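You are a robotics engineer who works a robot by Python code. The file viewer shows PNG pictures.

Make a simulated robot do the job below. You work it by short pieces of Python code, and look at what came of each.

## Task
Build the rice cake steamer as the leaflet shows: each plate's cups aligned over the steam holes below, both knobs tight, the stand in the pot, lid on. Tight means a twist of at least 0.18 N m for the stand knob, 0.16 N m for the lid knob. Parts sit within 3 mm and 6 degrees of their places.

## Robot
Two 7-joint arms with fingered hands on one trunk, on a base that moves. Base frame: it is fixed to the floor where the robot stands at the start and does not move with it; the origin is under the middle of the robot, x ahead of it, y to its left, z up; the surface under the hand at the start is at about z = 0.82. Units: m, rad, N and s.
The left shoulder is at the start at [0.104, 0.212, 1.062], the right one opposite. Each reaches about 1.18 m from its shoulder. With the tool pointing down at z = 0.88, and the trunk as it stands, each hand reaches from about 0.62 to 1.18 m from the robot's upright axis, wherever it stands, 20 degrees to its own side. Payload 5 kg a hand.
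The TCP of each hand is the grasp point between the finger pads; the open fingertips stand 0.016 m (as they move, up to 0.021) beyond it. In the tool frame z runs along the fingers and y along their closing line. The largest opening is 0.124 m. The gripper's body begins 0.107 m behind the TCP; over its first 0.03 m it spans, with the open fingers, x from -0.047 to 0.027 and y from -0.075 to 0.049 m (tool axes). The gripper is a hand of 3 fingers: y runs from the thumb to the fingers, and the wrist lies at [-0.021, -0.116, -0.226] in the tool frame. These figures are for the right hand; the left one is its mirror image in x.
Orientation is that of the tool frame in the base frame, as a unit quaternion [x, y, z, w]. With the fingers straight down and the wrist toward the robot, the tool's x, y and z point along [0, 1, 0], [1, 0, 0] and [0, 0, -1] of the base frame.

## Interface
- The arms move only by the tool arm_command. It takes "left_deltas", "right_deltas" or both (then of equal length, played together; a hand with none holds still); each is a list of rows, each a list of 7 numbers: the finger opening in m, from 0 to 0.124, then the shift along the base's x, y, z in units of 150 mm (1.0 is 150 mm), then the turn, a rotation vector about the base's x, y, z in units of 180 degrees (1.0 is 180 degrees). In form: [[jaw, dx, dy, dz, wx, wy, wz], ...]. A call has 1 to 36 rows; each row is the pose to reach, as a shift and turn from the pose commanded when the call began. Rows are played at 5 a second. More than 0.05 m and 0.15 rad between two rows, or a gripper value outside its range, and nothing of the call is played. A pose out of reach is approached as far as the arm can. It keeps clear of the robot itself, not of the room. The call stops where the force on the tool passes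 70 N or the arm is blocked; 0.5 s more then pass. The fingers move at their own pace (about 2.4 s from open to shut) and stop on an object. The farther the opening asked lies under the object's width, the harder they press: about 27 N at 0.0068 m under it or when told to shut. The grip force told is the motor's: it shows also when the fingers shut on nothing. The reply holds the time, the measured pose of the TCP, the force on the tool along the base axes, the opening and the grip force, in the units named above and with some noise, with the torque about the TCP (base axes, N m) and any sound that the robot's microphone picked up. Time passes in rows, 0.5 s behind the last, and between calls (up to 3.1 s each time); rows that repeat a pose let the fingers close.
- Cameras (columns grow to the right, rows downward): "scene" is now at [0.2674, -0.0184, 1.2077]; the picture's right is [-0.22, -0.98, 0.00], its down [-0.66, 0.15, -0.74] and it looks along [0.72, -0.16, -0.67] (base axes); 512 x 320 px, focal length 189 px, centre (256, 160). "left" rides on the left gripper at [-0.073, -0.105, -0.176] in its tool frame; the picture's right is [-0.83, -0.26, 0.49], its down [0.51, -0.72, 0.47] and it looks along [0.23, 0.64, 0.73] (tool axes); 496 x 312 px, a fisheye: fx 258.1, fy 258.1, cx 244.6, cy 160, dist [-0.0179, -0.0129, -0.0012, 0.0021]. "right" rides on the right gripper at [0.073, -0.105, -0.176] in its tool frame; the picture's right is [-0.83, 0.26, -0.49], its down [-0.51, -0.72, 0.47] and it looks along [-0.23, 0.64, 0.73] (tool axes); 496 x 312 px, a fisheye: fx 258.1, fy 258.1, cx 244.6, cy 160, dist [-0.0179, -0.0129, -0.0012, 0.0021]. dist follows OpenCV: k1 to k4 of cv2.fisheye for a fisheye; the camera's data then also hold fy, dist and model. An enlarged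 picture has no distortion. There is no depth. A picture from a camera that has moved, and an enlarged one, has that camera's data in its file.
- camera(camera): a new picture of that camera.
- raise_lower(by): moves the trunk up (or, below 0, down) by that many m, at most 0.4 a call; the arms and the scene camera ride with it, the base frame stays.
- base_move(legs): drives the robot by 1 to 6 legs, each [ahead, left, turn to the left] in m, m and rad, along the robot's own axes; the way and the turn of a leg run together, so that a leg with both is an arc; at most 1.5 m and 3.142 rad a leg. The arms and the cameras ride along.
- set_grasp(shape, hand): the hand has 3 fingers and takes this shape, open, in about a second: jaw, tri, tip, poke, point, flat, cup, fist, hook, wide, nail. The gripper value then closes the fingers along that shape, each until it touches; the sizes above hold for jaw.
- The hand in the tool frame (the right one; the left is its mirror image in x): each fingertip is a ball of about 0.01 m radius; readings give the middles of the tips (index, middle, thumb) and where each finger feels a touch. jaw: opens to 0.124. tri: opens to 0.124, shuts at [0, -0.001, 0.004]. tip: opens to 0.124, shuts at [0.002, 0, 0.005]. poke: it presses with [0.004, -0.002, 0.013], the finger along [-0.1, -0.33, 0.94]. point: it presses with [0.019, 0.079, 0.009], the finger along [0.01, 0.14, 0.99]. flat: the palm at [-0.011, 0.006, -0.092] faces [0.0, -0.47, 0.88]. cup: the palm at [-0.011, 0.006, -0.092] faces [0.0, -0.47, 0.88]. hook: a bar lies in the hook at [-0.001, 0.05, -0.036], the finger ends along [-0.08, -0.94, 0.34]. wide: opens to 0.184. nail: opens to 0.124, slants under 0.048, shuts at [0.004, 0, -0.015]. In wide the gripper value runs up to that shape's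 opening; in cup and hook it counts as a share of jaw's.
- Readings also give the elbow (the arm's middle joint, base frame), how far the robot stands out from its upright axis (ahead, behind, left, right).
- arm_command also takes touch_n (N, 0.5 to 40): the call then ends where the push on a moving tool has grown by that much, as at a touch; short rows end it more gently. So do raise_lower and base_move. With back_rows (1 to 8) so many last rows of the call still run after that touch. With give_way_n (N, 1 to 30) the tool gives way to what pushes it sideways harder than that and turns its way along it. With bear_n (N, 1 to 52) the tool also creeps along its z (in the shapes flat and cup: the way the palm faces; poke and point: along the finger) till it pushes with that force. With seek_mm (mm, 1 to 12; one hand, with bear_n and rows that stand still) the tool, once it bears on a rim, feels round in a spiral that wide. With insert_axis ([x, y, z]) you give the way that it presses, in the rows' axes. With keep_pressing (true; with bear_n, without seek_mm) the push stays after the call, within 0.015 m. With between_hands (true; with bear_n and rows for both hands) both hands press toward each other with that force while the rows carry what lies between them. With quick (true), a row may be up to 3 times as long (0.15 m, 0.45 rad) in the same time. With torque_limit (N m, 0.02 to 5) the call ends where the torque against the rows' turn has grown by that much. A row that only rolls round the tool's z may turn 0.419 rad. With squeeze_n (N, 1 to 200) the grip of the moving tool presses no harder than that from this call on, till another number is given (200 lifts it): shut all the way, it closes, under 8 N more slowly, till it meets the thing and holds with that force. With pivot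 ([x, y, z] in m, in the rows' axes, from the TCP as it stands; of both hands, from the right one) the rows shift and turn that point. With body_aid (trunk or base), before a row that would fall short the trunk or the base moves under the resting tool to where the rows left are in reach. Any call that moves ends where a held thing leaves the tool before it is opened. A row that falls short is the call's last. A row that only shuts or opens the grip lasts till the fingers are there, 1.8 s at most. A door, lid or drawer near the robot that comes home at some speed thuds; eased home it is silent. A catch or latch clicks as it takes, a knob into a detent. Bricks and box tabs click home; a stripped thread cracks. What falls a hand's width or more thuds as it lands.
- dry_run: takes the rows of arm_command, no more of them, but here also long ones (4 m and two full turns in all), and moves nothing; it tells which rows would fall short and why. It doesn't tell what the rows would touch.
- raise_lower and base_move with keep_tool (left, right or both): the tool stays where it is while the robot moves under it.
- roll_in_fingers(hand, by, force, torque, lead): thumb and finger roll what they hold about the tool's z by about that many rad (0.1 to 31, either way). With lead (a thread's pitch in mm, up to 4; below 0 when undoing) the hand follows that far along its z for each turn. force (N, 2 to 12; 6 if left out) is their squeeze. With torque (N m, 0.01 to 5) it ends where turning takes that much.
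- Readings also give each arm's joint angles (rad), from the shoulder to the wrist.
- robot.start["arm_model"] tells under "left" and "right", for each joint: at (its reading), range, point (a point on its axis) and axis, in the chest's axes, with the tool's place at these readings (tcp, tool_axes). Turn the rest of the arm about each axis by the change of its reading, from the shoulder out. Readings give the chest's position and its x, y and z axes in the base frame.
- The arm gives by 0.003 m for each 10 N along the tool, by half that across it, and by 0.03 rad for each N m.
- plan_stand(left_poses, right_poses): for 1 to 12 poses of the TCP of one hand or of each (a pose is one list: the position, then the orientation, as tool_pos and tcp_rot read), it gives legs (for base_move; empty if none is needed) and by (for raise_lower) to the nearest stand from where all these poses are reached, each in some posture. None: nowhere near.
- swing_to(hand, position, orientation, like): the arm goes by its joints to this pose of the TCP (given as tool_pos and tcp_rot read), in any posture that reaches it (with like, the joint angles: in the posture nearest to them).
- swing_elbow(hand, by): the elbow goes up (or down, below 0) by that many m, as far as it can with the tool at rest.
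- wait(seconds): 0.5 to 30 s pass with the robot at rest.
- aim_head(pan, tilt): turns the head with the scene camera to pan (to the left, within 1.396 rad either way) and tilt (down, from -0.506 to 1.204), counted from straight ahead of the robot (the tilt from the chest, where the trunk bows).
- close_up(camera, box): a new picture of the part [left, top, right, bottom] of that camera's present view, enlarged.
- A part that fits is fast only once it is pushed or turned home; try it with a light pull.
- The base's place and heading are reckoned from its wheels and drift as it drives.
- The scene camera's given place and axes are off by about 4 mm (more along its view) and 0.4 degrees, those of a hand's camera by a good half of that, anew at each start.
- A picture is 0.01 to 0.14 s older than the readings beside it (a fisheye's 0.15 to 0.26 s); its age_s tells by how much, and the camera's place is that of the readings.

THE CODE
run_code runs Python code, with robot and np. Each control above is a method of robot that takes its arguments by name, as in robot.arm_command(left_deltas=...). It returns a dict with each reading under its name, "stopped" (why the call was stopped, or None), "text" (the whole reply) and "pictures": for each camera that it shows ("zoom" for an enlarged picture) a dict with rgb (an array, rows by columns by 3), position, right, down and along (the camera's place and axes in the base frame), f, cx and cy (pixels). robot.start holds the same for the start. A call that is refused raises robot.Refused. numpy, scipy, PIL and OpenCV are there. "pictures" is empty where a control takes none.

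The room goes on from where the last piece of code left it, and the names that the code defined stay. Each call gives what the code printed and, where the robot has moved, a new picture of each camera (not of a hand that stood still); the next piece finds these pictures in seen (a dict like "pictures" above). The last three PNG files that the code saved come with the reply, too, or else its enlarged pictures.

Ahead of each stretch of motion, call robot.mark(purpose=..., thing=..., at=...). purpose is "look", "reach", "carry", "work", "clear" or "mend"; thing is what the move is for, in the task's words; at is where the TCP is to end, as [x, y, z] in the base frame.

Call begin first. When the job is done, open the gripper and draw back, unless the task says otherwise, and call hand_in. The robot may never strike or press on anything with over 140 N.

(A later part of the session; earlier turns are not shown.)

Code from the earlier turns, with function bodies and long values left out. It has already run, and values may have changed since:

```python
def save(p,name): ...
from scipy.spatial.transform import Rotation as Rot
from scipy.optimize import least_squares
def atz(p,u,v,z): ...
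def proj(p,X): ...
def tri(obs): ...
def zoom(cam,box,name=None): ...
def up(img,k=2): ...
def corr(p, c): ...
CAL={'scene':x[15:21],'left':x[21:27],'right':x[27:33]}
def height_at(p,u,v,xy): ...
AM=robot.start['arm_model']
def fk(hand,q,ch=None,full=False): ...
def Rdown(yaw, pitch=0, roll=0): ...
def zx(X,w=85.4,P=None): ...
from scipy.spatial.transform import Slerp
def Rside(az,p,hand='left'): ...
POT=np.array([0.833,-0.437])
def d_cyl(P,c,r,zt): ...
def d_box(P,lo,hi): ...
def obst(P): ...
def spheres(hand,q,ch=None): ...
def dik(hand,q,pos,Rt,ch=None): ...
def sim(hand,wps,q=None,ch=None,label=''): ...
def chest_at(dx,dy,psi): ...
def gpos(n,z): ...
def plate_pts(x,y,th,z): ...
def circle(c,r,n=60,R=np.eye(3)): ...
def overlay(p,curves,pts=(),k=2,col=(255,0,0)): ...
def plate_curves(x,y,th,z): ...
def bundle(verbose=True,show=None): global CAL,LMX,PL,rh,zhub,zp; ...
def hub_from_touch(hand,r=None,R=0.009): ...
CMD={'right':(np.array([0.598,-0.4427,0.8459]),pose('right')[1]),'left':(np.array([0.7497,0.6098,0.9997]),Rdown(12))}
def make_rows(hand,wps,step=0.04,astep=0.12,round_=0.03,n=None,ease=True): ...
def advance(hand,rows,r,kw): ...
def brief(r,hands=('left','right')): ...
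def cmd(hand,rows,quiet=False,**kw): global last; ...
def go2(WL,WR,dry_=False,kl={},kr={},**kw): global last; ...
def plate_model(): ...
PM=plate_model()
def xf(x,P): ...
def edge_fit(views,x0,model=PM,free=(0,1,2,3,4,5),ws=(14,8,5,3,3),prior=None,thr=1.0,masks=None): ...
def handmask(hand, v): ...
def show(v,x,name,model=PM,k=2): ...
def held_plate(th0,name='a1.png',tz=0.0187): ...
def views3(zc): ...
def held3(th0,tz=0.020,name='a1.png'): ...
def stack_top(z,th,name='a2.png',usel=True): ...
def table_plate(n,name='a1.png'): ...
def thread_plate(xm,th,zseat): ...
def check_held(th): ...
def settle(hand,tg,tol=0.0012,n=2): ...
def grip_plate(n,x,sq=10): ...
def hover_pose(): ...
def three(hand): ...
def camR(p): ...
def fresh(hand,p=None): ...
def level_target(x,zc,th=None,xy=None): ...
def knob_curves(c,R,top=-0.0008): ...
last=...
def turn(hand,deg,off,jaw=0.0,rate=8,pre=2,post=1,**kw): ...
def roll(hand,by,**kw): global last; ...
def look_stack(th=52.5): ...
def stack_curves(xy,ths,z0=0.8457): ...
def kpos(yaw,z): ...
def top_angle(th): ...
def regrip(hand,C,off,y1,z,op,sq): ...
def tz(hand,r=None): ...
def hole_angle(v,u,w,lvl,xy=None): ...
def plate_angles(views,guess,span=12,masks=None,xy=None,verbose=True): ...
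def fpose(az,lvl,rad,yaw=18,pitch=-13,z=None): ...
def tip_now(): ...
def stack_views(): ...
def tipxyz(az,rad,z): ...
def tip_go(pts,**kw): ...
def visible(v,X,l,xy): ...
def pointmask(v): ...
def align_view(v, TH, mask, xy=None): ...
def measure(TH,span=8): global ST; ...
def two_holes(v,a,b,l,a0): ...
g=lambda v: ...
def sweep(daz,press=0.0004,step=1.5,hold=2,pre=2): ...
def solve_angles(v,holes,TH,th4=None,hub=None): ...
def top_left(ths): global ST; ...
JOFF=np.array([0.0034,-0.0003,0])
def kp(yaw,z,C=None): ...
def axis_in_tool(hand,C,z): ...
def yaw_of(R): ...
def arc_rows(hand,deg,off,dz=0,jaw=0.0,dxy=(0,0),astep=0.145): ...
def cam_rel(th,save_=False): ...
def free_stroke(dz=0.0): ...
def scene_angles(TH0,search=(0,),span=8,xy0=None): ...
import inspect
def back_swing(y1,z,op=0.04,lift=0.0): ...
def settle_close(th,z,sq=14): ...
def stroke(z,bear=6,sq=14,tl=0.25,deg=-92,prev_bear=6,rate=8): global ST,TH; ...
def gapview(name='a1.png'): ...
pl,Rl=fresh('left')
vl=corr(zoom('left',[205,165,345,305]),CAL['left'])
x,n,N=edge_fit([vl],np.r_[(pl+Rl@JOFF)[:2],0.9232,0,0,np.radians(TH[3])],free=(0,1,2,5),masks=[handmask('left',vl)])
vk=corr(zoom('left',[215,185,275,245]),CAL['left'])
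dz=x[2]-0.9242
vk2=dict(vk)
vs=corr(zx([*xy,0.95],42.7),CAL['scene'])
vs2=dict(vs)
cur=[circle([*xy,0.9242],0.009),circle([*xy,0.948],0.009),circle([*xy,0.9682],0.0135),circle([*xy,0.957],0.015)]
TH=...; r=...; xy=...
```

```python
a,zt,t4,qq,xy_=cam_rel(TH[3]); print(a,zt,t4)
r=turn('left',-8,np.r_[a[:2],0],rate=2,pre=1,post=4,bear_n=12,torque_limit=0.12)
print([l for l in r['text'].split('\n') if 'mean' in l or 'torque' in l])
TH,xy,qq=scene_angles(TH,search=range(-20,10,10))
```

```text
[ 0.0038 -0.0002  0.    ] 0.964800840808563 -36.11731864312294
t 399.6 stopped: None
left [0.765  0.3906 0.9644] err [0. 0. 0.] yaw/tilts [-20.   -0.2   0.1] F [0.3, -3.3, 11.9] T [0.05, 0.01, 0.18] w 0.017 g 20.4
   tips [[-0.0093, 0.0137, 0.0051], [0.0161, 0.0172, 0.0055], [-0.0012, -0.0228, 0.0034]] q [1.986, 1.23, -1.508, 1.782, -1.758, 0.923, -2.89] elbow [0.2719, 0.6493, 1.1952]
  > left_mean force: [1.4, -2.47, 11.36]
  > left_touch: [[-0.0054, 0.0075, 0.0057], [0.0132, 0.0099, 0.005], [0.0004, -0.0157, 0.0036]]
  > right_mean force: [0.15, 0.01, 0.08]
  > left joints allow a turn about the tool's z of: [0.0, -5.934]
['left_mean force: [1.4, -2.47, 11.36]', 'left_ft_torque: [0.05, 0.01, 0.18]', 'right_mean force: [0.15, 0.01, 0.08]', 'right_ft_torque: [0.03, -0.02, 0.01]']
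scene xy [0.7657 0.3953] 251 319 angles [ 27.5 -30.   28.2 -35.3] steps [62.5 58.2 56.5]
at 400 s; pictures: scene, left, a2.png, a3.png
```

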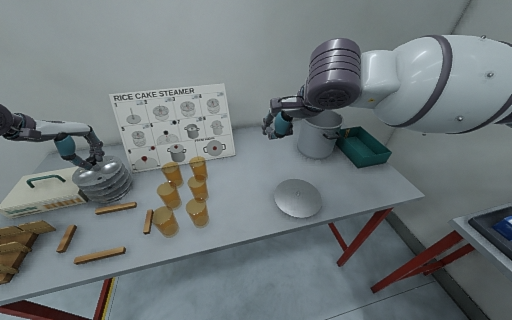

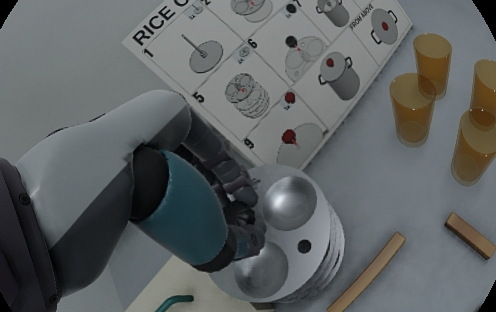

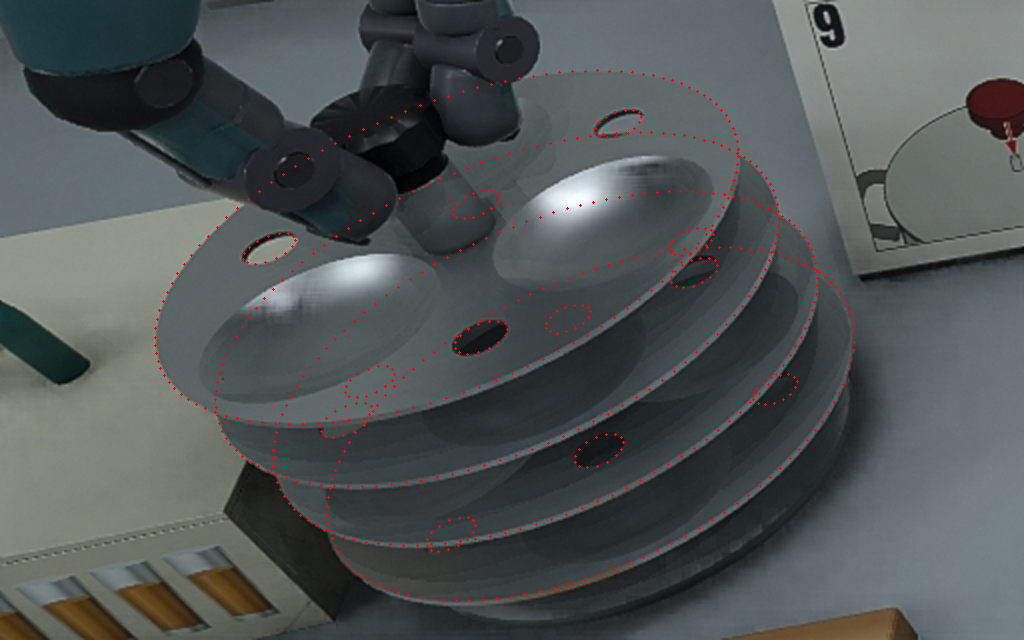

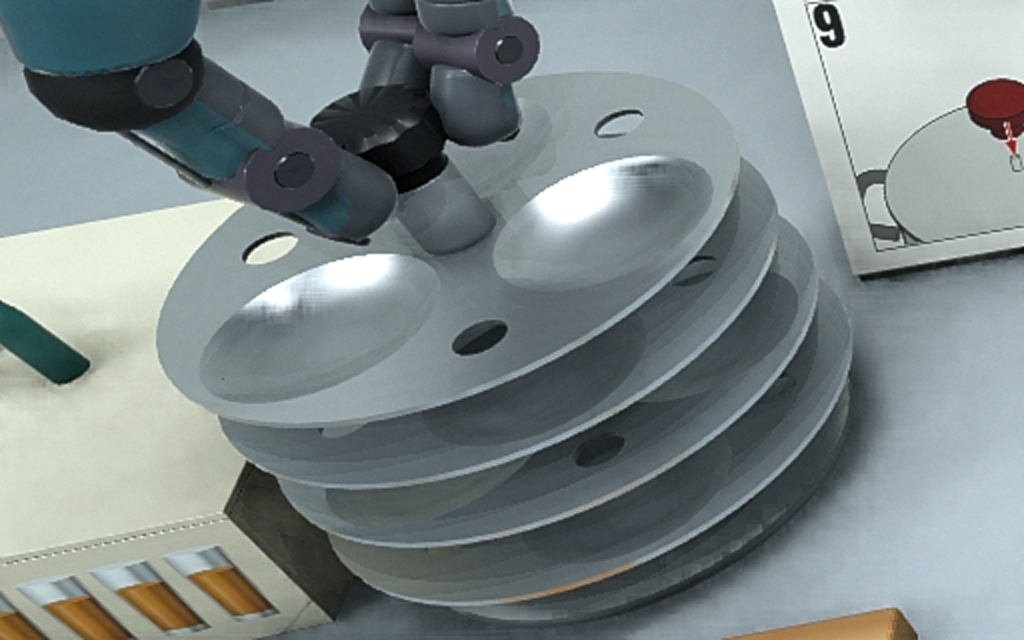

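```python
def feas(hand,pos,R,ch,q0s):
    best=None; rg=np.array(AM[hand]['range'])
    for q0 in q0s:
        q=np.array(q0,float); p,Rr=fk(hand,q,ch); U,_,Vt=np.linalg.svd(Rr); Rr=U@Vt
        sl=Slerp([0,1],Rot.from_matrix([Rr,R]))
        for t in np.linspace(0,1,8)[1:]: q,e=dik(hand,q,p+(np.array(pos)-p)*t,sl(t).as_matrix(),ch)
        m=np.minimum(q-rg[:,0],rg[:,1]-q); sc=(e<0.002,m.min())
        if best is None or sc>best[0]: best=(sc,q,m.argmin())
    return best
qL=np.array(last['left_joint angles']); qR=np.array(last['right_joint angles'])
def row(hand,pos,yaws,ch,q0s):
    o=[]
    for y in yaws:
        b=feas(hand,pos,Rdown(y),ch,q0s); o.append(f"{y}:{'%.2f'%b[0][1] if b[0][0] else ' NO '}")
    return ' '.join(o)
qL2=np.array([2.08,1.05,-1.63,1.86,-2.22,1.6,-1.45])
for dx,dy,psi in [(0,0,-20),(0,0,-30),(0,-0.15,-15),(0,-0.3,0),(-0.05,-0.2,-10)]:
    ch=chest_at(dx,dy,psi); print('base',dx,dy,psi)
    print('  L pot high',row('left',[*POT,1.17],[-60,-40,-20,0,20,40],ch,[qL,qL2]))
    print('  L pot low ',row('left',[*POT,0.968],[-60,-40,-20,0,20,40],ch,[qL,qL2]))
    print('  R lid     ',row('right',[0.584,-0.2524,0.815],[-40,-20,0,20,40,60,80],ch,[qR]))
    print('  R red     ',row('right',[1.018,-0.624,0.845],[-80,-60,-40,-20,0],ch,[qR]))
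    print('  R pot     ',row('right',[*POT,1.03],[-100,-80,-60,-40,-20,0,20,40],ch,[qR]))
```

```text
base 0 0 -20
  L pot high -60: NO  -40:0.47 -20:0.53 0:0.44 20:0.27 40:0.15
  L pot low  -60:0.09 -40:0.60 -20:0.56 0:0.48 20:0.38 40:0.24
  R lid      -40:0.34 -20:0.31 0:0.36 20:0.41 40:0.13 60: NO  80: NO 
  R red      -80: NO  -60: NO  -40: NO  -20: NO  0: NO 
  R pot      -100:0.06 -80:0.21 -60:0.40 -40:0.60 -20:0.77 0:0.33 20: NO  40: NO 
base 0 0 -30
  L pot high -60:0.11 -40:0.55 -20:0.56 0:0.38 20:0.20 40:0.06
  L pot low  -60:0.20 -40:0.69 -20:0.70 0:0.53 20:0.34 40:0.18
  R lid      -40:0.36 -20:0.33 0:0.40 20:0.51 40:0.04 60: NO  80: NO 
  R red      -80: NO  -60: NO  -40: NO  -20: NO  0: NO 
  R pot      -100:0.13 -80:0.27 -60:0.45 -40:0.65 -20:0.70 0:0.25 20: NO  40: NO 
base 0 -0.15 -15
  L pot high -60: NO  -40:0.46 -20:0.61 0:0.42 20:0.23 40:0.08
  L pot low  -60:0.07 -40:0.59 -20:0.71 0:0.57 20:0.37 40:0.19
  R lid      -40:0.16 -20:0.32 0:0.30 20:0.36 40:0.41 60:0.04 80: NO 
  R red      -80: NO  -60: NO  -40: NO  -20:0.11 0: NO 
  R pot      -100:0.04 -80:0.07 -60:0.25 -40:0.45 -20:0.66 0:0.64 20:0.17 40: NO 
base 0 -0.3 0
  L pot high -60: NO  -40:0.30 -20:0.68 0:0.50 20:0.30 40:0.12
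  L pot low  -60: NO  -40:0.40 -20:0.71 0:0.65 20:0.44 40:0.24
  R lid      -40:0.04 -20:0.20 0:0.30 20:0.30 40:0.35 60:0.41 80:0.03
  R red      -80:0.43 -60:0.59 -40:0.61 -20:0.71 0:0.34
  R pot      -100:0.03 -80:0.03 -60:0.09 -40:0.28 -20:0.50 0:0.72 20:0.52 40: NO 
base -0.05 -0.2 -10
  L pot high -60: NO  -40:0.29 -20:0.68 0:0.50 20:0.32 40:0.15
  L pot low  -60: NO  -40:0.40 -20:0.71 0:0.64 20:0.46 40:0.28
  R lid      -40:0.17 -20:0.36 0:0.33 20:0.40 40:0.50 60:0.05 80: NO 
  R red      -80: NO  -60: NO  -40: NO  -20: NO  0: NO 
  R pot      -100:0.03 -80:0.08 -60:0.25 -40:0.45 -20:0.66 0:0.66 20:0.20 40: NO
at 400 s; pictures: none, as the robot has not moved
```

```python
P=robot.camera(camera='scene')['pictures']['scene']
z1=zoom('scene',[342,180,512,320]); save(up(z1['rgb']),'a1.png'); print(z1['rgb'].shape)
z2=zoom('scene',[342,0,512,140]); save(up(z2['rgb']),'a2.png')
pr=robot.camera(camera='right')['pictures']['right']; save(up(pr['rgb']),'a3.png')
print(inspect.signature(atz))
```

```text
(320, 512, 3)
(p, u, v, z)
at 400 s; pictures: a1.png, a2.png, a3.png
```

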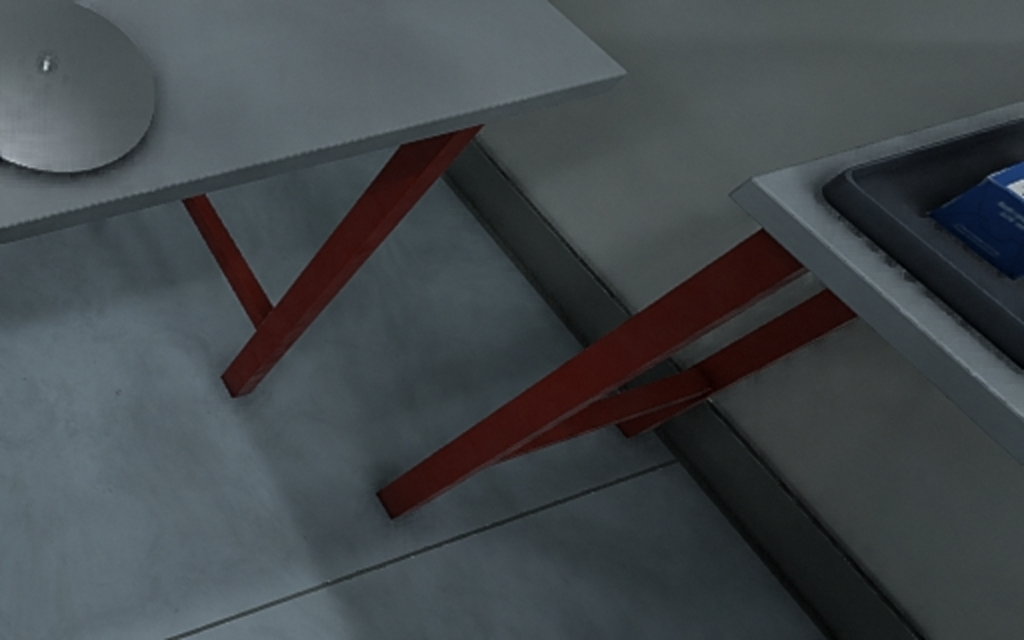

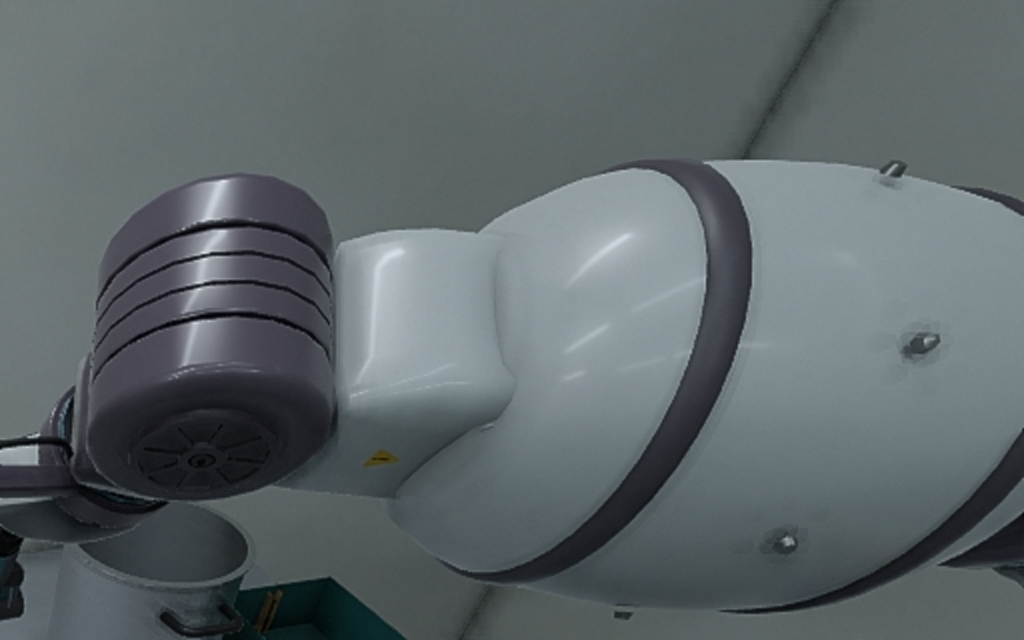

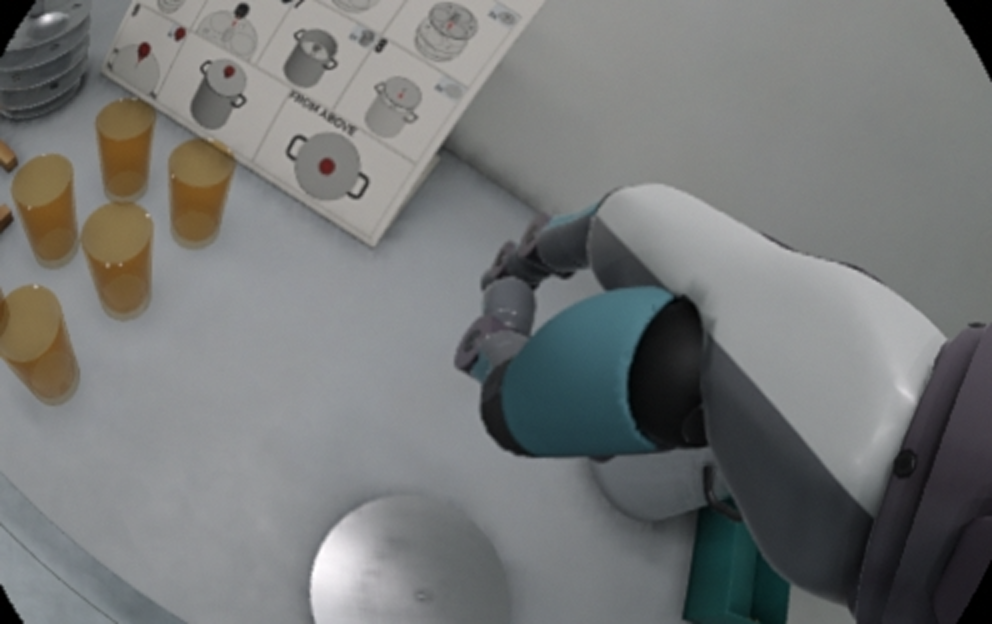

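```python
for n_,(u,v),z in [('wall base',(680,462),0),('wall base',(820,630),0),('wall base',(450,190),0),('side table leg',(392,518),0),('side leg back',(628,437),0),('main leg',(236,397),0),('side table corner',(752,178),0.82),('side table corner z.9',(752,178),0.9),('side edge',(1024,430),0.82),('main corner',(625,73),0.82)]:
    print(n_,atz(z1,u/2,v/2,z))
print(last['text'][-400:])
```

```text
wall base [ 0.3323 -1.2122  0.    ]
wall base [ 0.1471 -1.2166  0.    ]
wall base [ 0.757  -1.1966  0.    ]
side table leg [ 0.3629 -0.7809  0.    ]
side leg back [ 0.3736 -1.1687  0.    ]
main leg [ 0.5413 -0.6582  0.    ]
side table corner [ 0.4    -0.7062  0.82  ]
side table corner z.9 [ 0.3746 -0.6064  0.9   ]
side edge [ 0.2383 -0.7036  0.82  ]
main corner [ 0.495  -0.6972  0.82  ]
.382, -1.944]
right_elbow: [0.3305, -0.618, 1.23]
left joints allow a turn about the tool's z of: [0.0, -5.934]
trunk travel left (down, up): [-0.41, 0.153]
robot x, y, heading: [0.001, -0.0022, -0.001]
stands out: [0.837, 0.269, 0.73, 0.695]
chest position: [0.0588, -0.0011, 1.2234]
chest axes: [[0.874, 0.0004, -0.4859], [0.0, 1.0, 0.0008], [0.4859, -0.0007, 0.874]]
head pan, tilt: [-0.222, 0.74]
at 400 s; pictures: none, as the robot has not moved
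```

```python
ST=np.array([0.7654,0.3953])
p,R=fresh('left'); CMD['left']=(CMD['left'][0]*[1,1,0]+[0,0,p[2]-0.0045],CMD['left'][1])
robot.mark(purpose='work',thing='stand knob',at=[float(x) for x in kp(-10,0.966)])
back_swing(42,0.9670)
r=settle_close(TH[3],0.9666,sq=24)
T=r['left_touch']; assert all(t is not None for t in T) and min(t[2] for t in T)>0.0005
a,zt,t4,qq,xy_=cam_rel(TH[3]); print(a,zt,t4,qq)
r=turn('left',-54,np.r_[a[:2],0],rate=3,pre=3,post=2,bear_n=14,torque_limit=0.25)
TH,xy,qq=scene_angles(TH,search=range(-60,10,10))
```

```text
before close: axis in tool [ 3.5  2.6 -0. ] true z 0.9639 top -41.9 q 0.77 [0.7676 0.3981]
corr [2.1 2.  2.7] touch [[-0.0055, 0.0116, 0.0057], [0.0104, 0.0091, 0.0057], [-0.0004, -0.0164, 0.0026]] w 0.0201 F [-0.8, 0.7, 0.1]
[ 0.0029 -0.001  -0.    ] 0.966521424066302 -42.447011637122365 0.7737556561085973
t 412.1 stopped: stopped in row 20 (left hand): the held thing left the tool; the commanded pose is now the measured one
left [0.7681 0.39   0.951 ] err [0. 0. 0.] yaw/tilts [-2.3 -0.2  0.1] F [-0.1, -4.2, 2.9] T [-0.04, -0.02, 0.0] w 0.0013 g 23.6
   tips [[-0.0113, 0.0012, 0.0014], [0.02, 0.0092, 0.003], [0.0024, 0.0095, -0.0044]] q [1.92, 1.213, -1.464, 1.847, -2.039, 1.021, -2.429] elbow [0.2765, 0.6455, 1.1894]
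  > left_touch: [[-0.0185, -0.0016, 0.0112], -, -]
  > left joints allow a turn about the tool's z of: [0.349, -5.76]
  > stopped in row 20 (left hand): the held thing left the tool; the commanded pose is now the measured one
scene xy [0.7561 0.3924] 109 226 angles [  4.4 -39.6   5.9 -49.1] steps [76.  45.5 65. ]
at 413 s; pictures: scene, left, a2.png, a3.png
```

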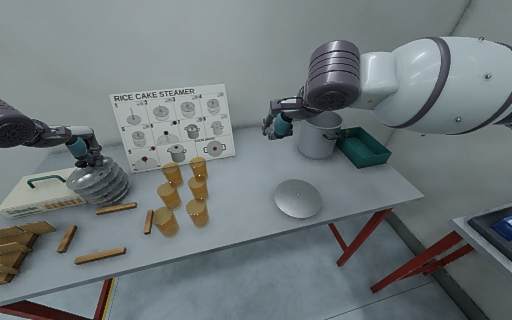

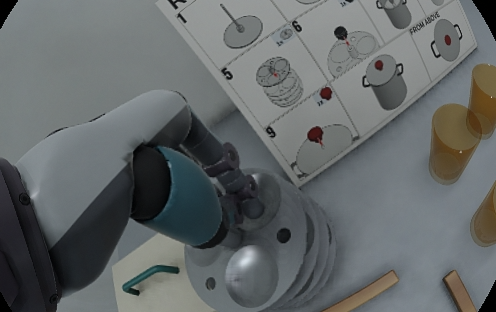

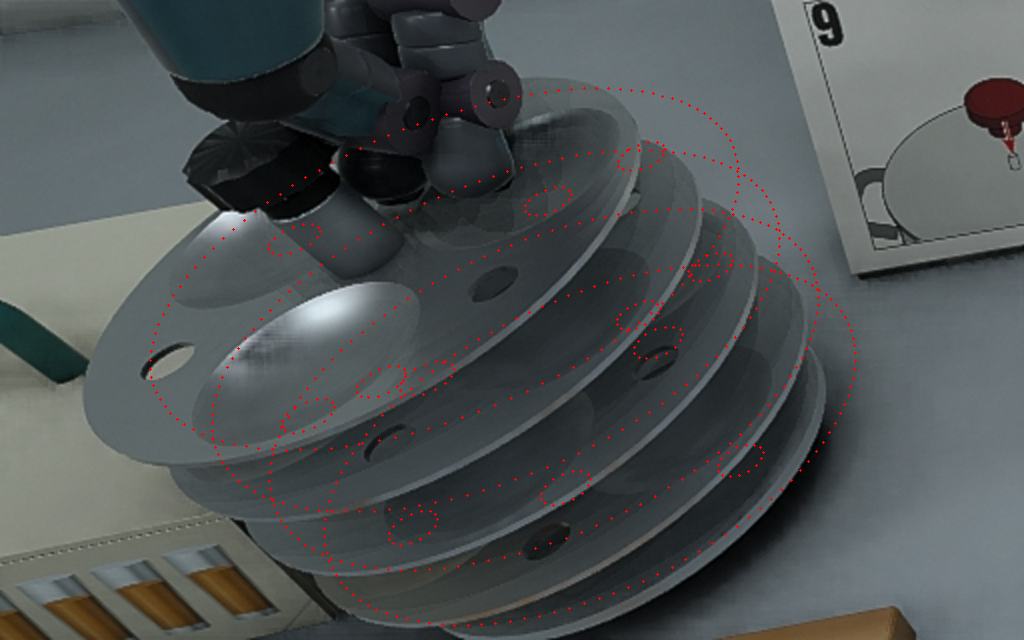

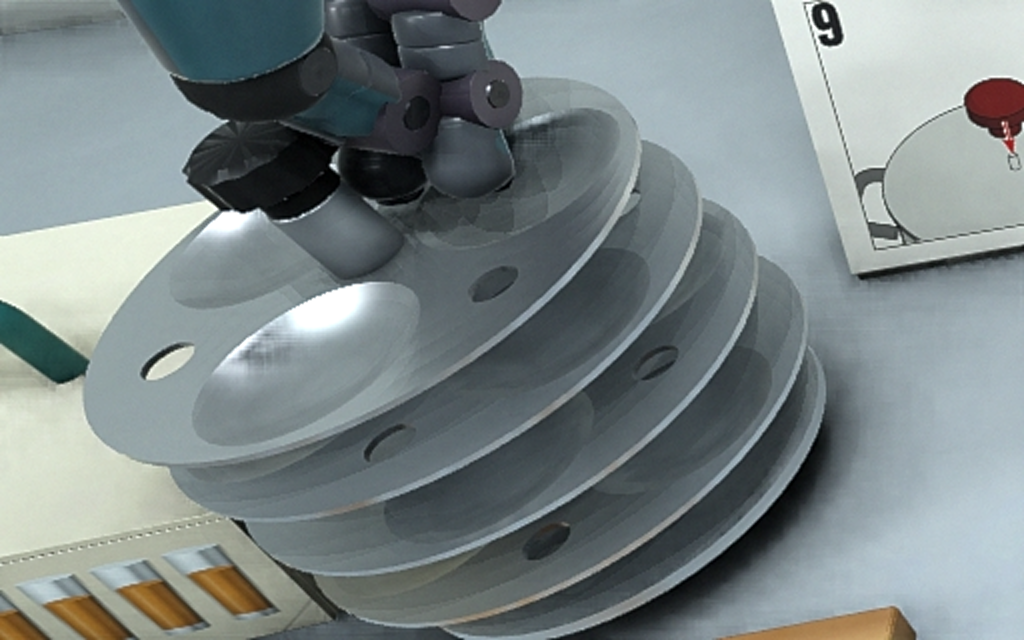

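```python
pl,Rl=fresh('left'); print(pl,yaw_of(Rl))
vl=corr(zoom('left',[180,150,350,312]),CAL['left']); vs=corr(zx([0.76,0.40,0.895],100),CAL['scene'])
save(up(np.clip(vl['rgb']*1.5,0,255).astype(np.uint8)),'a1.png'); save(up(np.clip(vs['rgb']*1.6,0,255).astype(np.uint8)),'a2.png')
print(last['text'])
```

```text
[0.7691 0.3888 0.95  ] -2.313567631590902
time: 412.1
left_tool_pos: [0.7681, 0.39, 0.951]
left_tcp_rot: [0.721, 0.693, 0.002, 0.001]
left_force: [-0.1, -4.2, 2.9]
left_ft_torque: [-0.04, -0.02, 0.0]
left_gripper_width: 0.0013
left_grasp_force: 23.6
left_shape: jaw
left_fingertips: [[-0.0113, 0.0012, 0.0014], [0.02, 0.0092, 0.003], [0.0024, 0.0095, -0.0044]]
left_touch: [[-0.0185, -0.0016, 0.0112], -, -]
left_joint angles: [1.92, 1.213, -1.464, 1.847, -2.039, 1.021, -2.429]
left_elbow: [0.2765, 0.6455, 1.1894]
right_tool_pos: [0.6211, -0.1822, 1.0392]
right_tcp_rot: [0.677, 0.736, 0.0, -0.003]
right_force: [-0.3, 0.1, -0.1]
right_ft_torque: [0.03, 0.02, -0.03]
right_gripper_width: 0.0002
right_grasp_force: 0.0
right_shape: point
right_fingertips: [[0.0188, 0.0782, -0.0003], [-0.0128, -0.0083, -0.0705], [0.0237, 0.0373, -0.0326]]
right_joint angles: [2.136, 1.084, -1.511, 2.323, -2.065, 1.379, -1.943]
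right_elbow: [0.3331, -0.6185, 1.2293]
left joints allow a turn about the tool's z of: [0.349, -5.76]
trunk travel left (down, up): [-0.411, 0.153]
robot x, y, heading: [0.001, -0.0021, -0.001]
stands out: [0.833, 0.267, 0.729, 0.694]
chest position: [0.0581, 0.0, 1.225]
chest axes: [[0.875, 0.0004, -0.4841], [-0.0003, 1.0, 0.0004], [0.4841, -0.0002, 0.875]]
head pan, tilt: [-0.222, 0.74]
stopped in row 20 (left hand): the held thing left the tool; the commanded pose is now the measured one
at 413 s; pictures: a1.png, a2.png
```

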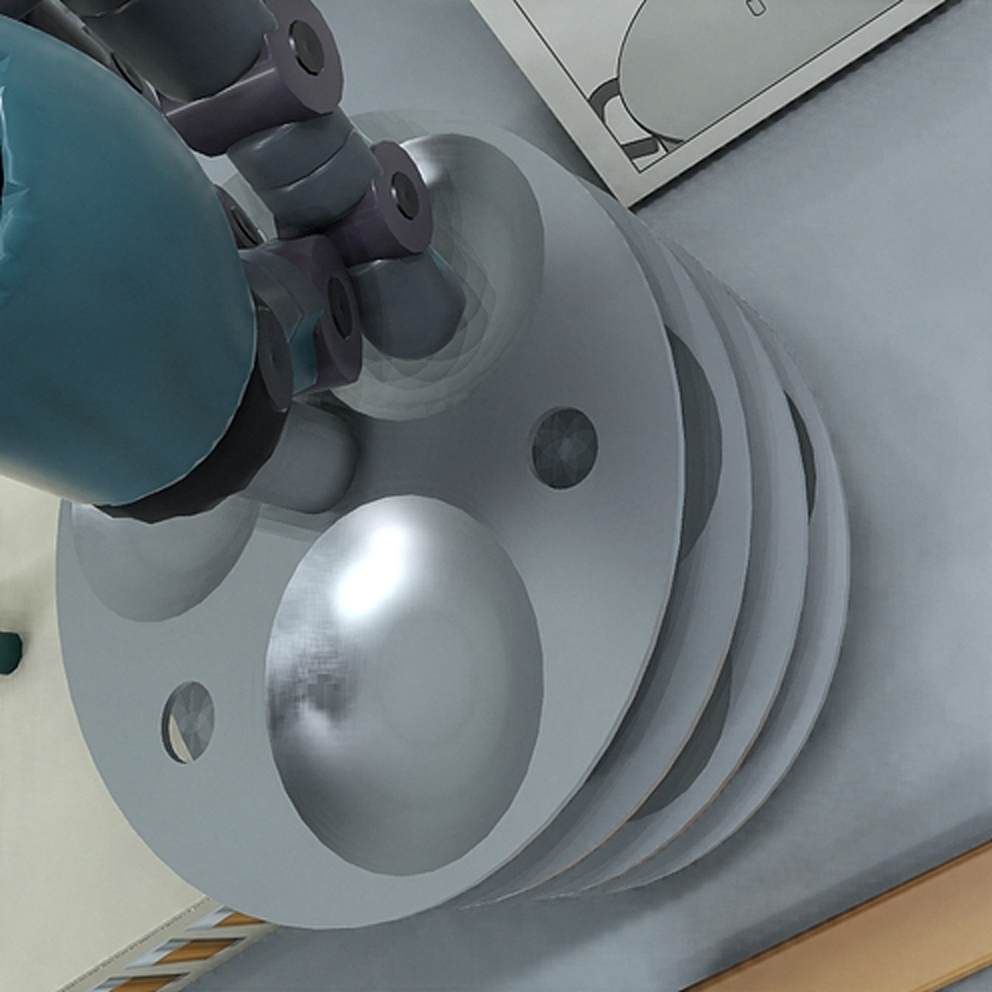

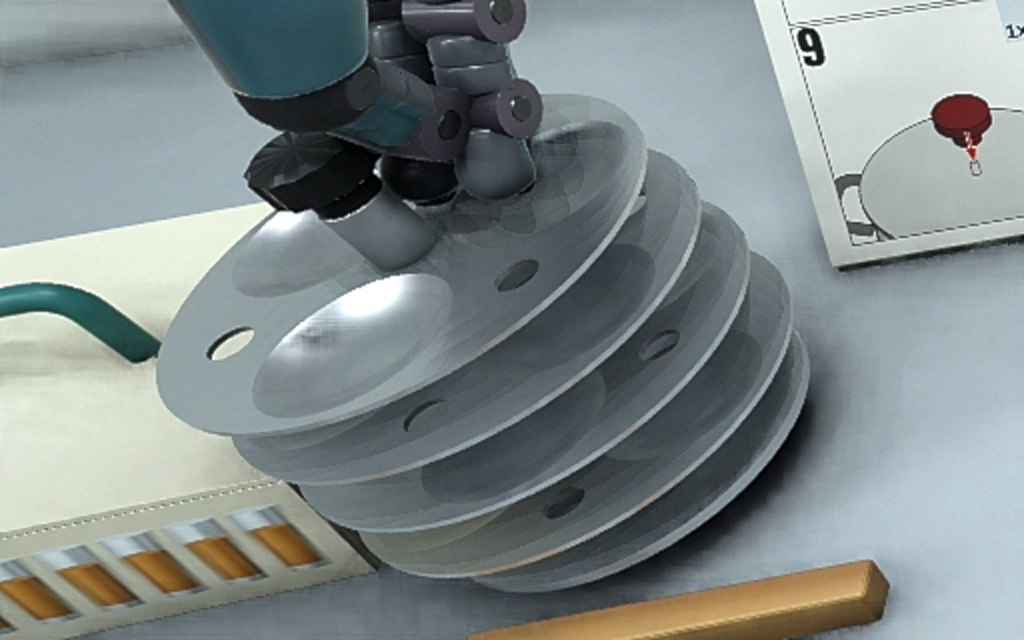

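```python
P_,T_,tag=PM; 
H1=tri([(vs,232/2,343/2),(vl,188/2,722/2)]); H2=tri([(vs,517/2,275/2),(vl,564/2,447/2)]); C0=tri([(vs,395/2,243/2),(vl,297/2,455/2)])
print(H1,H2,C0)
print(set(np.array(tag).tolist()))
```

```text
(array([0.7361, 0.4573, 0.9176]), array([0.0018, 0.0018])) (array([0.739 , 0.3704, 0.9296]), array([0.0049, 0.0049])) (array([0.7663, 0.4186, 0.9247]), array([0.0031, 0.0031]))
{0, 1, 2, 3, 4}
at 413 s; pictures: none, as the robot has not moved
```

```python
holes=np.array(plate_pts(0,0,0,0)[1:]); print(holes)
def rr(x):
    o=[]
    for v,obs in [(vs,[(232,343),(517,275),(395,243)]),(vl,[(188,722),(564,447),(297,455)])]:
        X=xf(x,np.vstack([holes[HI],[[0,0,0]]])); o.append((proj(v,X)-np.array(obs)/2).ravel())
    return np.concatenate(o)
best=None
for HI in [[0,1],[1,2],[2,0]]:
    s=least_squares(rr,[0.766,0.418,0.924,-0.1,0,np.radians(-70)],x_scale=[.001]*3+[.02]*3); print(HI,s.x,np.round(s.fun,1))
    if best is None or s.cost<best.cost: best=s
x,n,N=edge_fit([vs,vl],best.x,masks=[handmask('left',vs),handmask('left',vl)]); print(x,np.degrees(x[3:]),n,N)
show(vs,x,'a1.png'); show(vl,x,'a2.png')
XT=x.copy()
print('base centre',xf(x,np.array([[0,0,-0.104]])),'knob top',xf(x,np.array([[0,0,0.044]])))
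B=xf(x,circle([0,0,-0.104],0.066)); print('lowest base pt',B[B[:,2].argmin()],'highest',B[B[:,2].argmax()])
for l in range(4):
    B=xf(x,circle([0,0,-0.026*l],0.07)); print(l,'max y',B[B[:,1].argmax()])
print('tips',pl+np.array(last['left_fingertips'])@Rl.T,'touch',pl+Rl@np.array(last['left_touch'][0]))
```

```text
[[ 0.05    0.      0.    ]
 [-0.025   0.0433  0.    ]
 [-0.025  -0.0433  0.    ]]
[0, 1] [ 0.7626  0.4143  0.9305 -0.0998 -0.2358 -4.1125] [ 5.5 -3.  11.1 -8.   5.5 -5.5 -2.6  1.6 -5.4  6.7 -1.2  7.2]
[1, 2] [ 0.7626  0.4143  0.9305 -0.0998 -0.2358  0.0763] [ 5.5 -3.  11.1 -8.   5.5 -5.5 -2.6  1.6 -5.4  6.7 -1.2  7.2]
[2, 0] [ 0.7626  0.4143  0.9305 -0.0998 -0.2358 -2.0181] [ 5.5 -3.  11.1 -8.   5.5 -5.5 -2.6  1.6 -5.4  6.7 -1.2  7.2]
[ 0.7638  0.4154  0.9245 -0.1234 -0.0715 -4.1077] [  -7.0716   -4.0954 -235.3553] 150 280
base centre [[0.7712 0.4026 0.8216]] knob top [[0.7606 0.4208 0.9681]]
lowest base pt [0.74   0.46   0.8122] highest [0.8054 0.347  0.831 ]
0 max y [0.7665 0.4848 0.9161]
1 max y [0.7683 0.4816 0.8904]
2 max y [0.7702 0.4784 0.8646]
3 max y [0.772  0.4752 0.8389]
tips [[0.7699 0.3774 0.9486]
 [0.7791 0.4084 0.9471]
 [0.7787 0.3908 0.9545]] touch [0.7668 0.3704 0.9388]
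at 413 s; pictures: a1.png, a2.png
```

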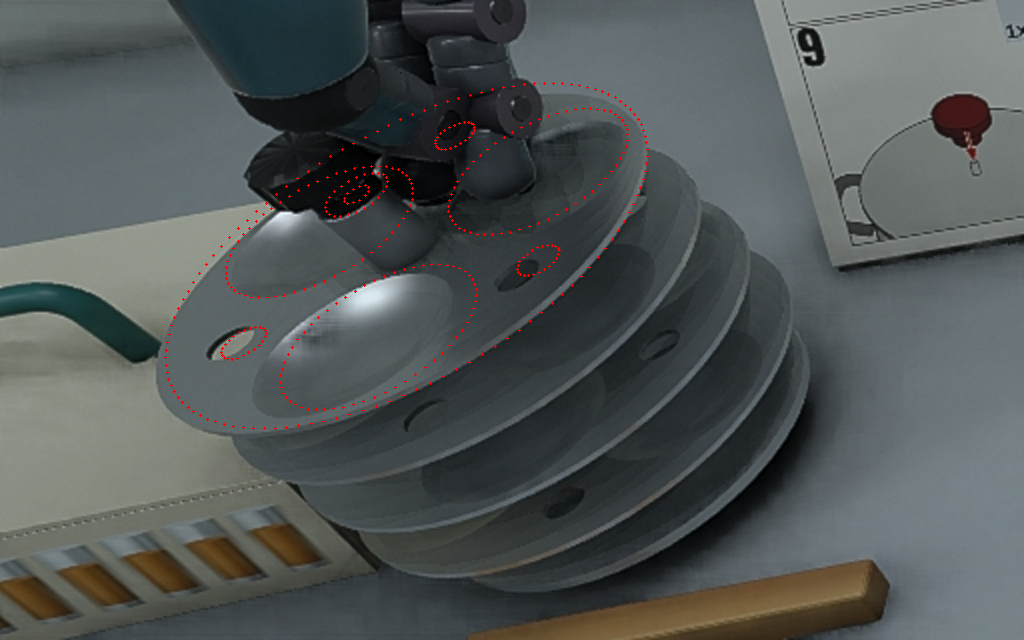

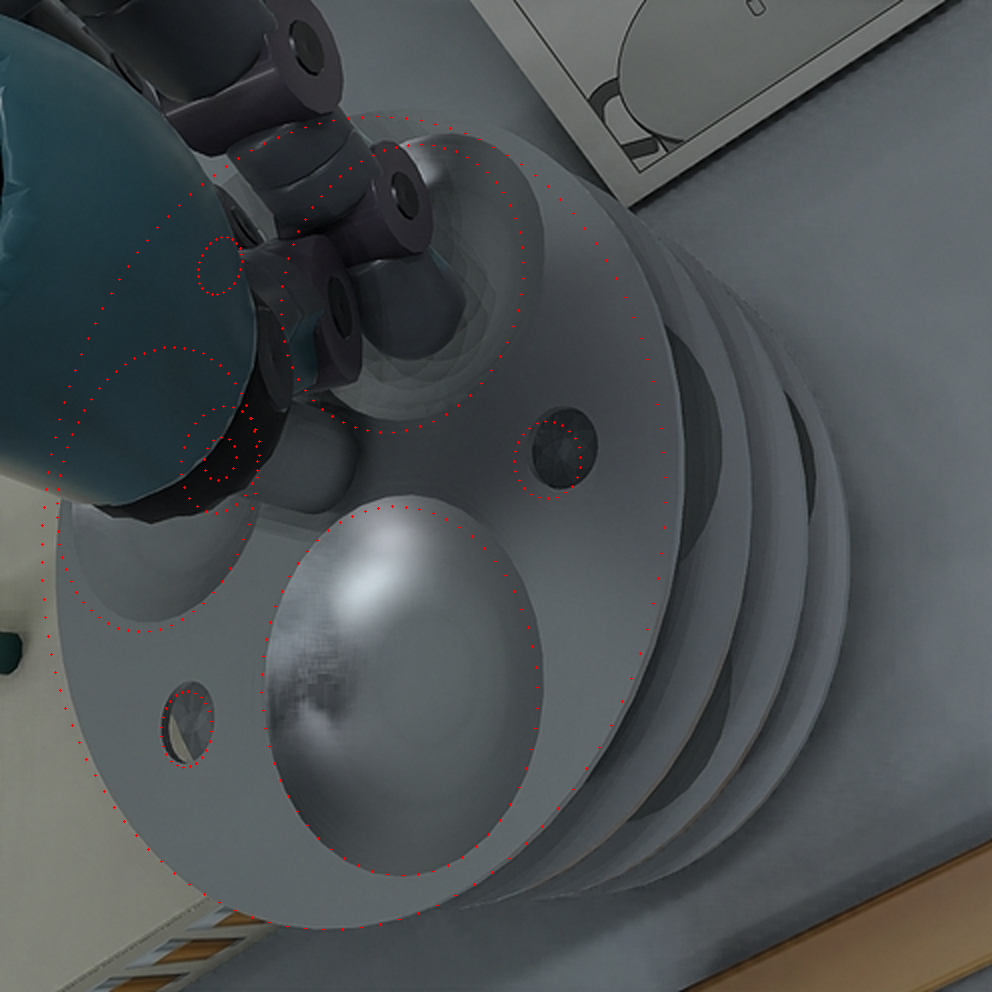

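```python
pl,Rl=fresh('left'); print(pl)
vl=corr(zoom('left',[180,150,350,312]),CAL['left']); vs=corr(zx([0.76,0.40,0.895],100),CAL['scene'])
res={}
for nm,v in [('s',vs),('l',vl)]:
    best=None
    for k in range(14):
        x0=XT+np.random.randn(6)*[0.003,0.003,0.003,0.03,0.03,0.08]
        x,n,N=edge_fit([v],x0,masks=[handmask('left',v)],ws=(16,10,6,4,3))
        if best is None or n>best[1]: best=(x,n,N)
    x,n,N=best; res[nm]=x; print(nm,x,np.degrees(x[3:]),n,N,'base',xf(x,np.array([[0,0,-0.104]])),'knob',xf(x,np.array([[0,0,0.044]])))
show(vs,res['s'],'a1.png'); show(vl,res['l'],'a2.png')
```

```text
[0.7691 0.3888 0.95  ]
s [ 0.7533  0.4102  0.9306 -0.1492 -0.0203 -4.2112] [  -8.5471   -1.1645 -241.2833] 211 279 base [[0.7554 0.3947 0.8278]] knob [[0.7524 0.4167 0.9741]]
l [ 0.7628  0.4107  0.9285 -0.1058 -0.0104 -4.1236] [  -6.0609   -0.5944 -236.2659] 127 146 base [[0.7639 0.3997 0.8251]] knob [[0.7623 0.4154 0.9722]]
at 413 s; pictures: a1.png, a2.png
```

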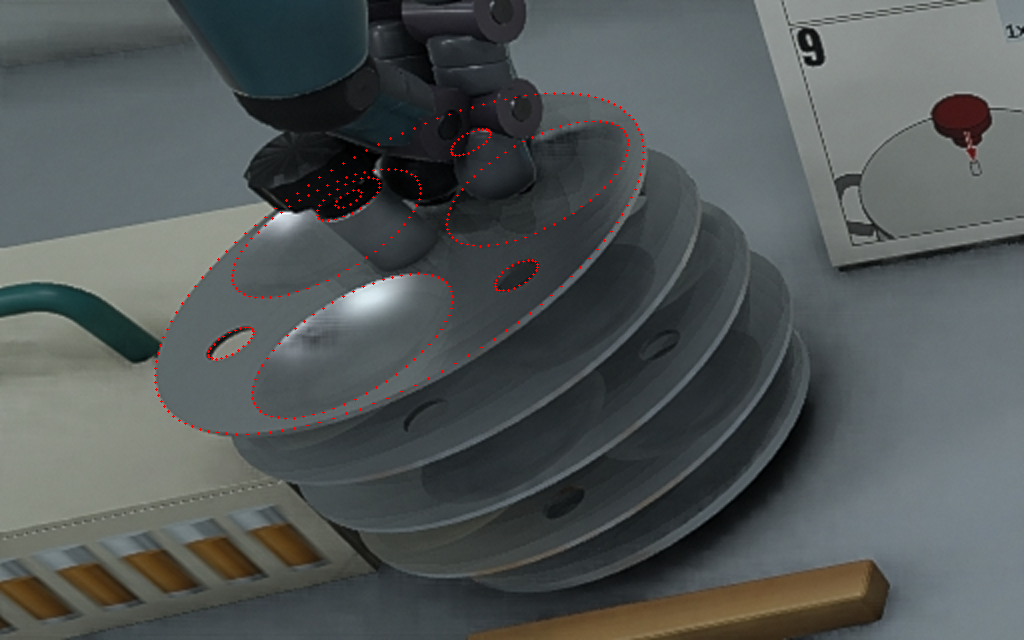

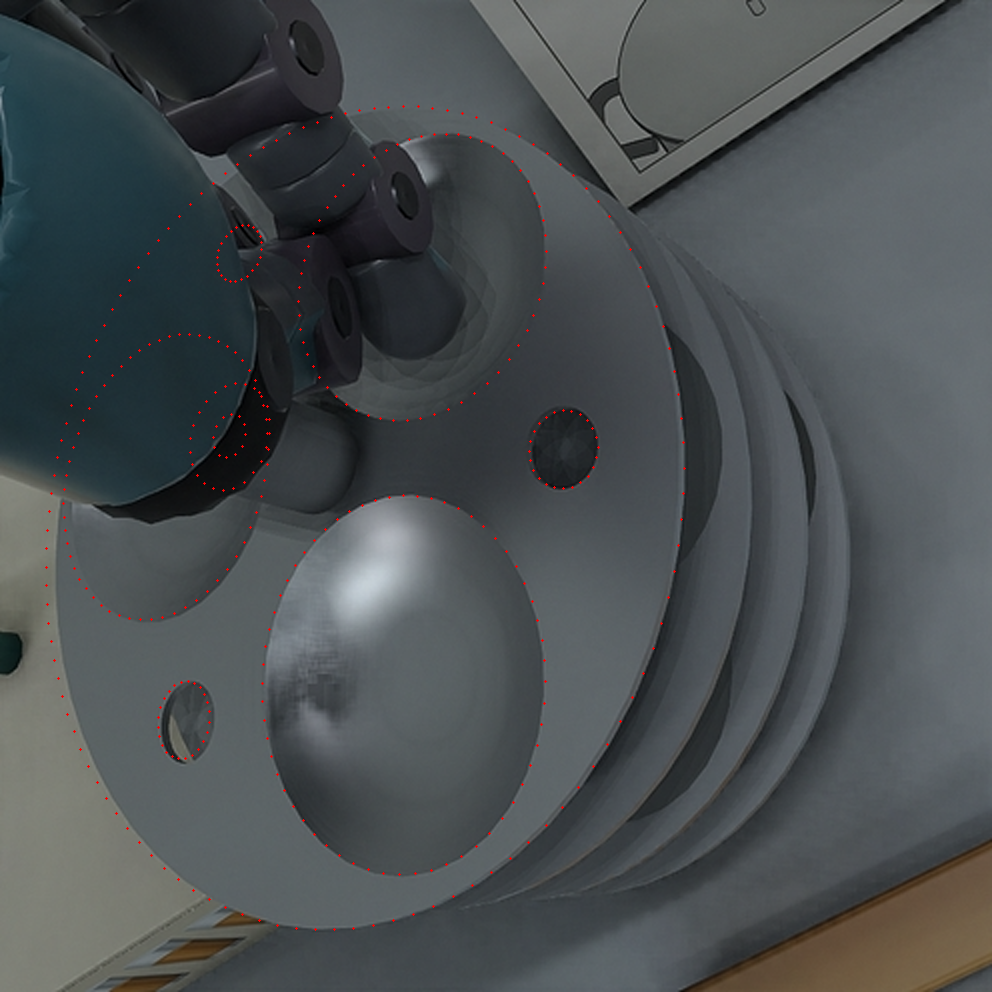

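```python
r=robot.wait(seconds=0.6); last=r; brief(r,('left',))
pl,Rl=fresh('left'); print(pl)
vl=corr(zoom('left',[180,150,350,312]),CAL['left']); vs=corr(zx([0.76,0.40,0.895],100),CAL['scene'])
for nm,v in [('s',vs),('l',vl)]:
    best=None
    for k in range(14):
        x0=res['s']+np.random.randn(6)*[0.003,0.003,0.003,0.03,0.03,0.08]*(k>0)
        x,n,N=edge_fit([v],x0,masks=[handmask('left',v)],ws=(16,10,6,4,3))
        if best is None or n>best[1]: best=(x,n,N)
    x,n,N=best; res[nm+'2']=x; print(nm,x,np.degrees(x[3:]),n,N,'base',xf(x,np.array([[0,0,-0.104]])),'knob',xf(x,np.array([[0,0,0.044]])))
show(vs,res['s2'],'a1.png'); show(vl,res['l2'],'a2.png')
```

```text
t 413.5 stopped: None
left [0.7683 0.3901 0.9506] err [ 0.2  0.1 -0.4] yaw/tilts [-2.5  0.  -0. ] F [1.0, -4.3, 1.9] T [0.13, 0.08, 0.04] w 0.0001 g 24.0
   tips [[-0.0083, -0.0059, 0.0003], [0.0151, -0.0004, 0.0021], [0.0021, 0.0081, -0.0047]] q [1.922, 1.211, -1.466, 1.845, -2.039, 1.025, -2.431] elbow [0.2779, 0.6461, 1.1886]
  > left_mean force: [1.13, -3.87, 1.68]
  > left_touch: [-, -, [0.0114, -0.0128, -0.0244]]
  > right_mean force: [0.05, -0.61, 0.2]
[0.769  0.3892 0.9499]
s [ 0.7533  0.4102  0.9306 -0.1499 -0.02   -4.2126] [  -8.5862   -1.1462 -241.3627] 214 276 base [[0.7554 0.3946 0.8278]] knob [[0.7524 0.4167 0.9741]]
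l [ 0.7523  0.4096  0.9306 -0.1387 -0.0253 -4.2162] [  -7.9464   -1.4498 -241.5689] 143 156 base [[0.7549 0.3952 0.8276]] knob [[0.7512 0.4157 0.9741]]
at 413 s; pictures: scene, a1.png, a2.png
```

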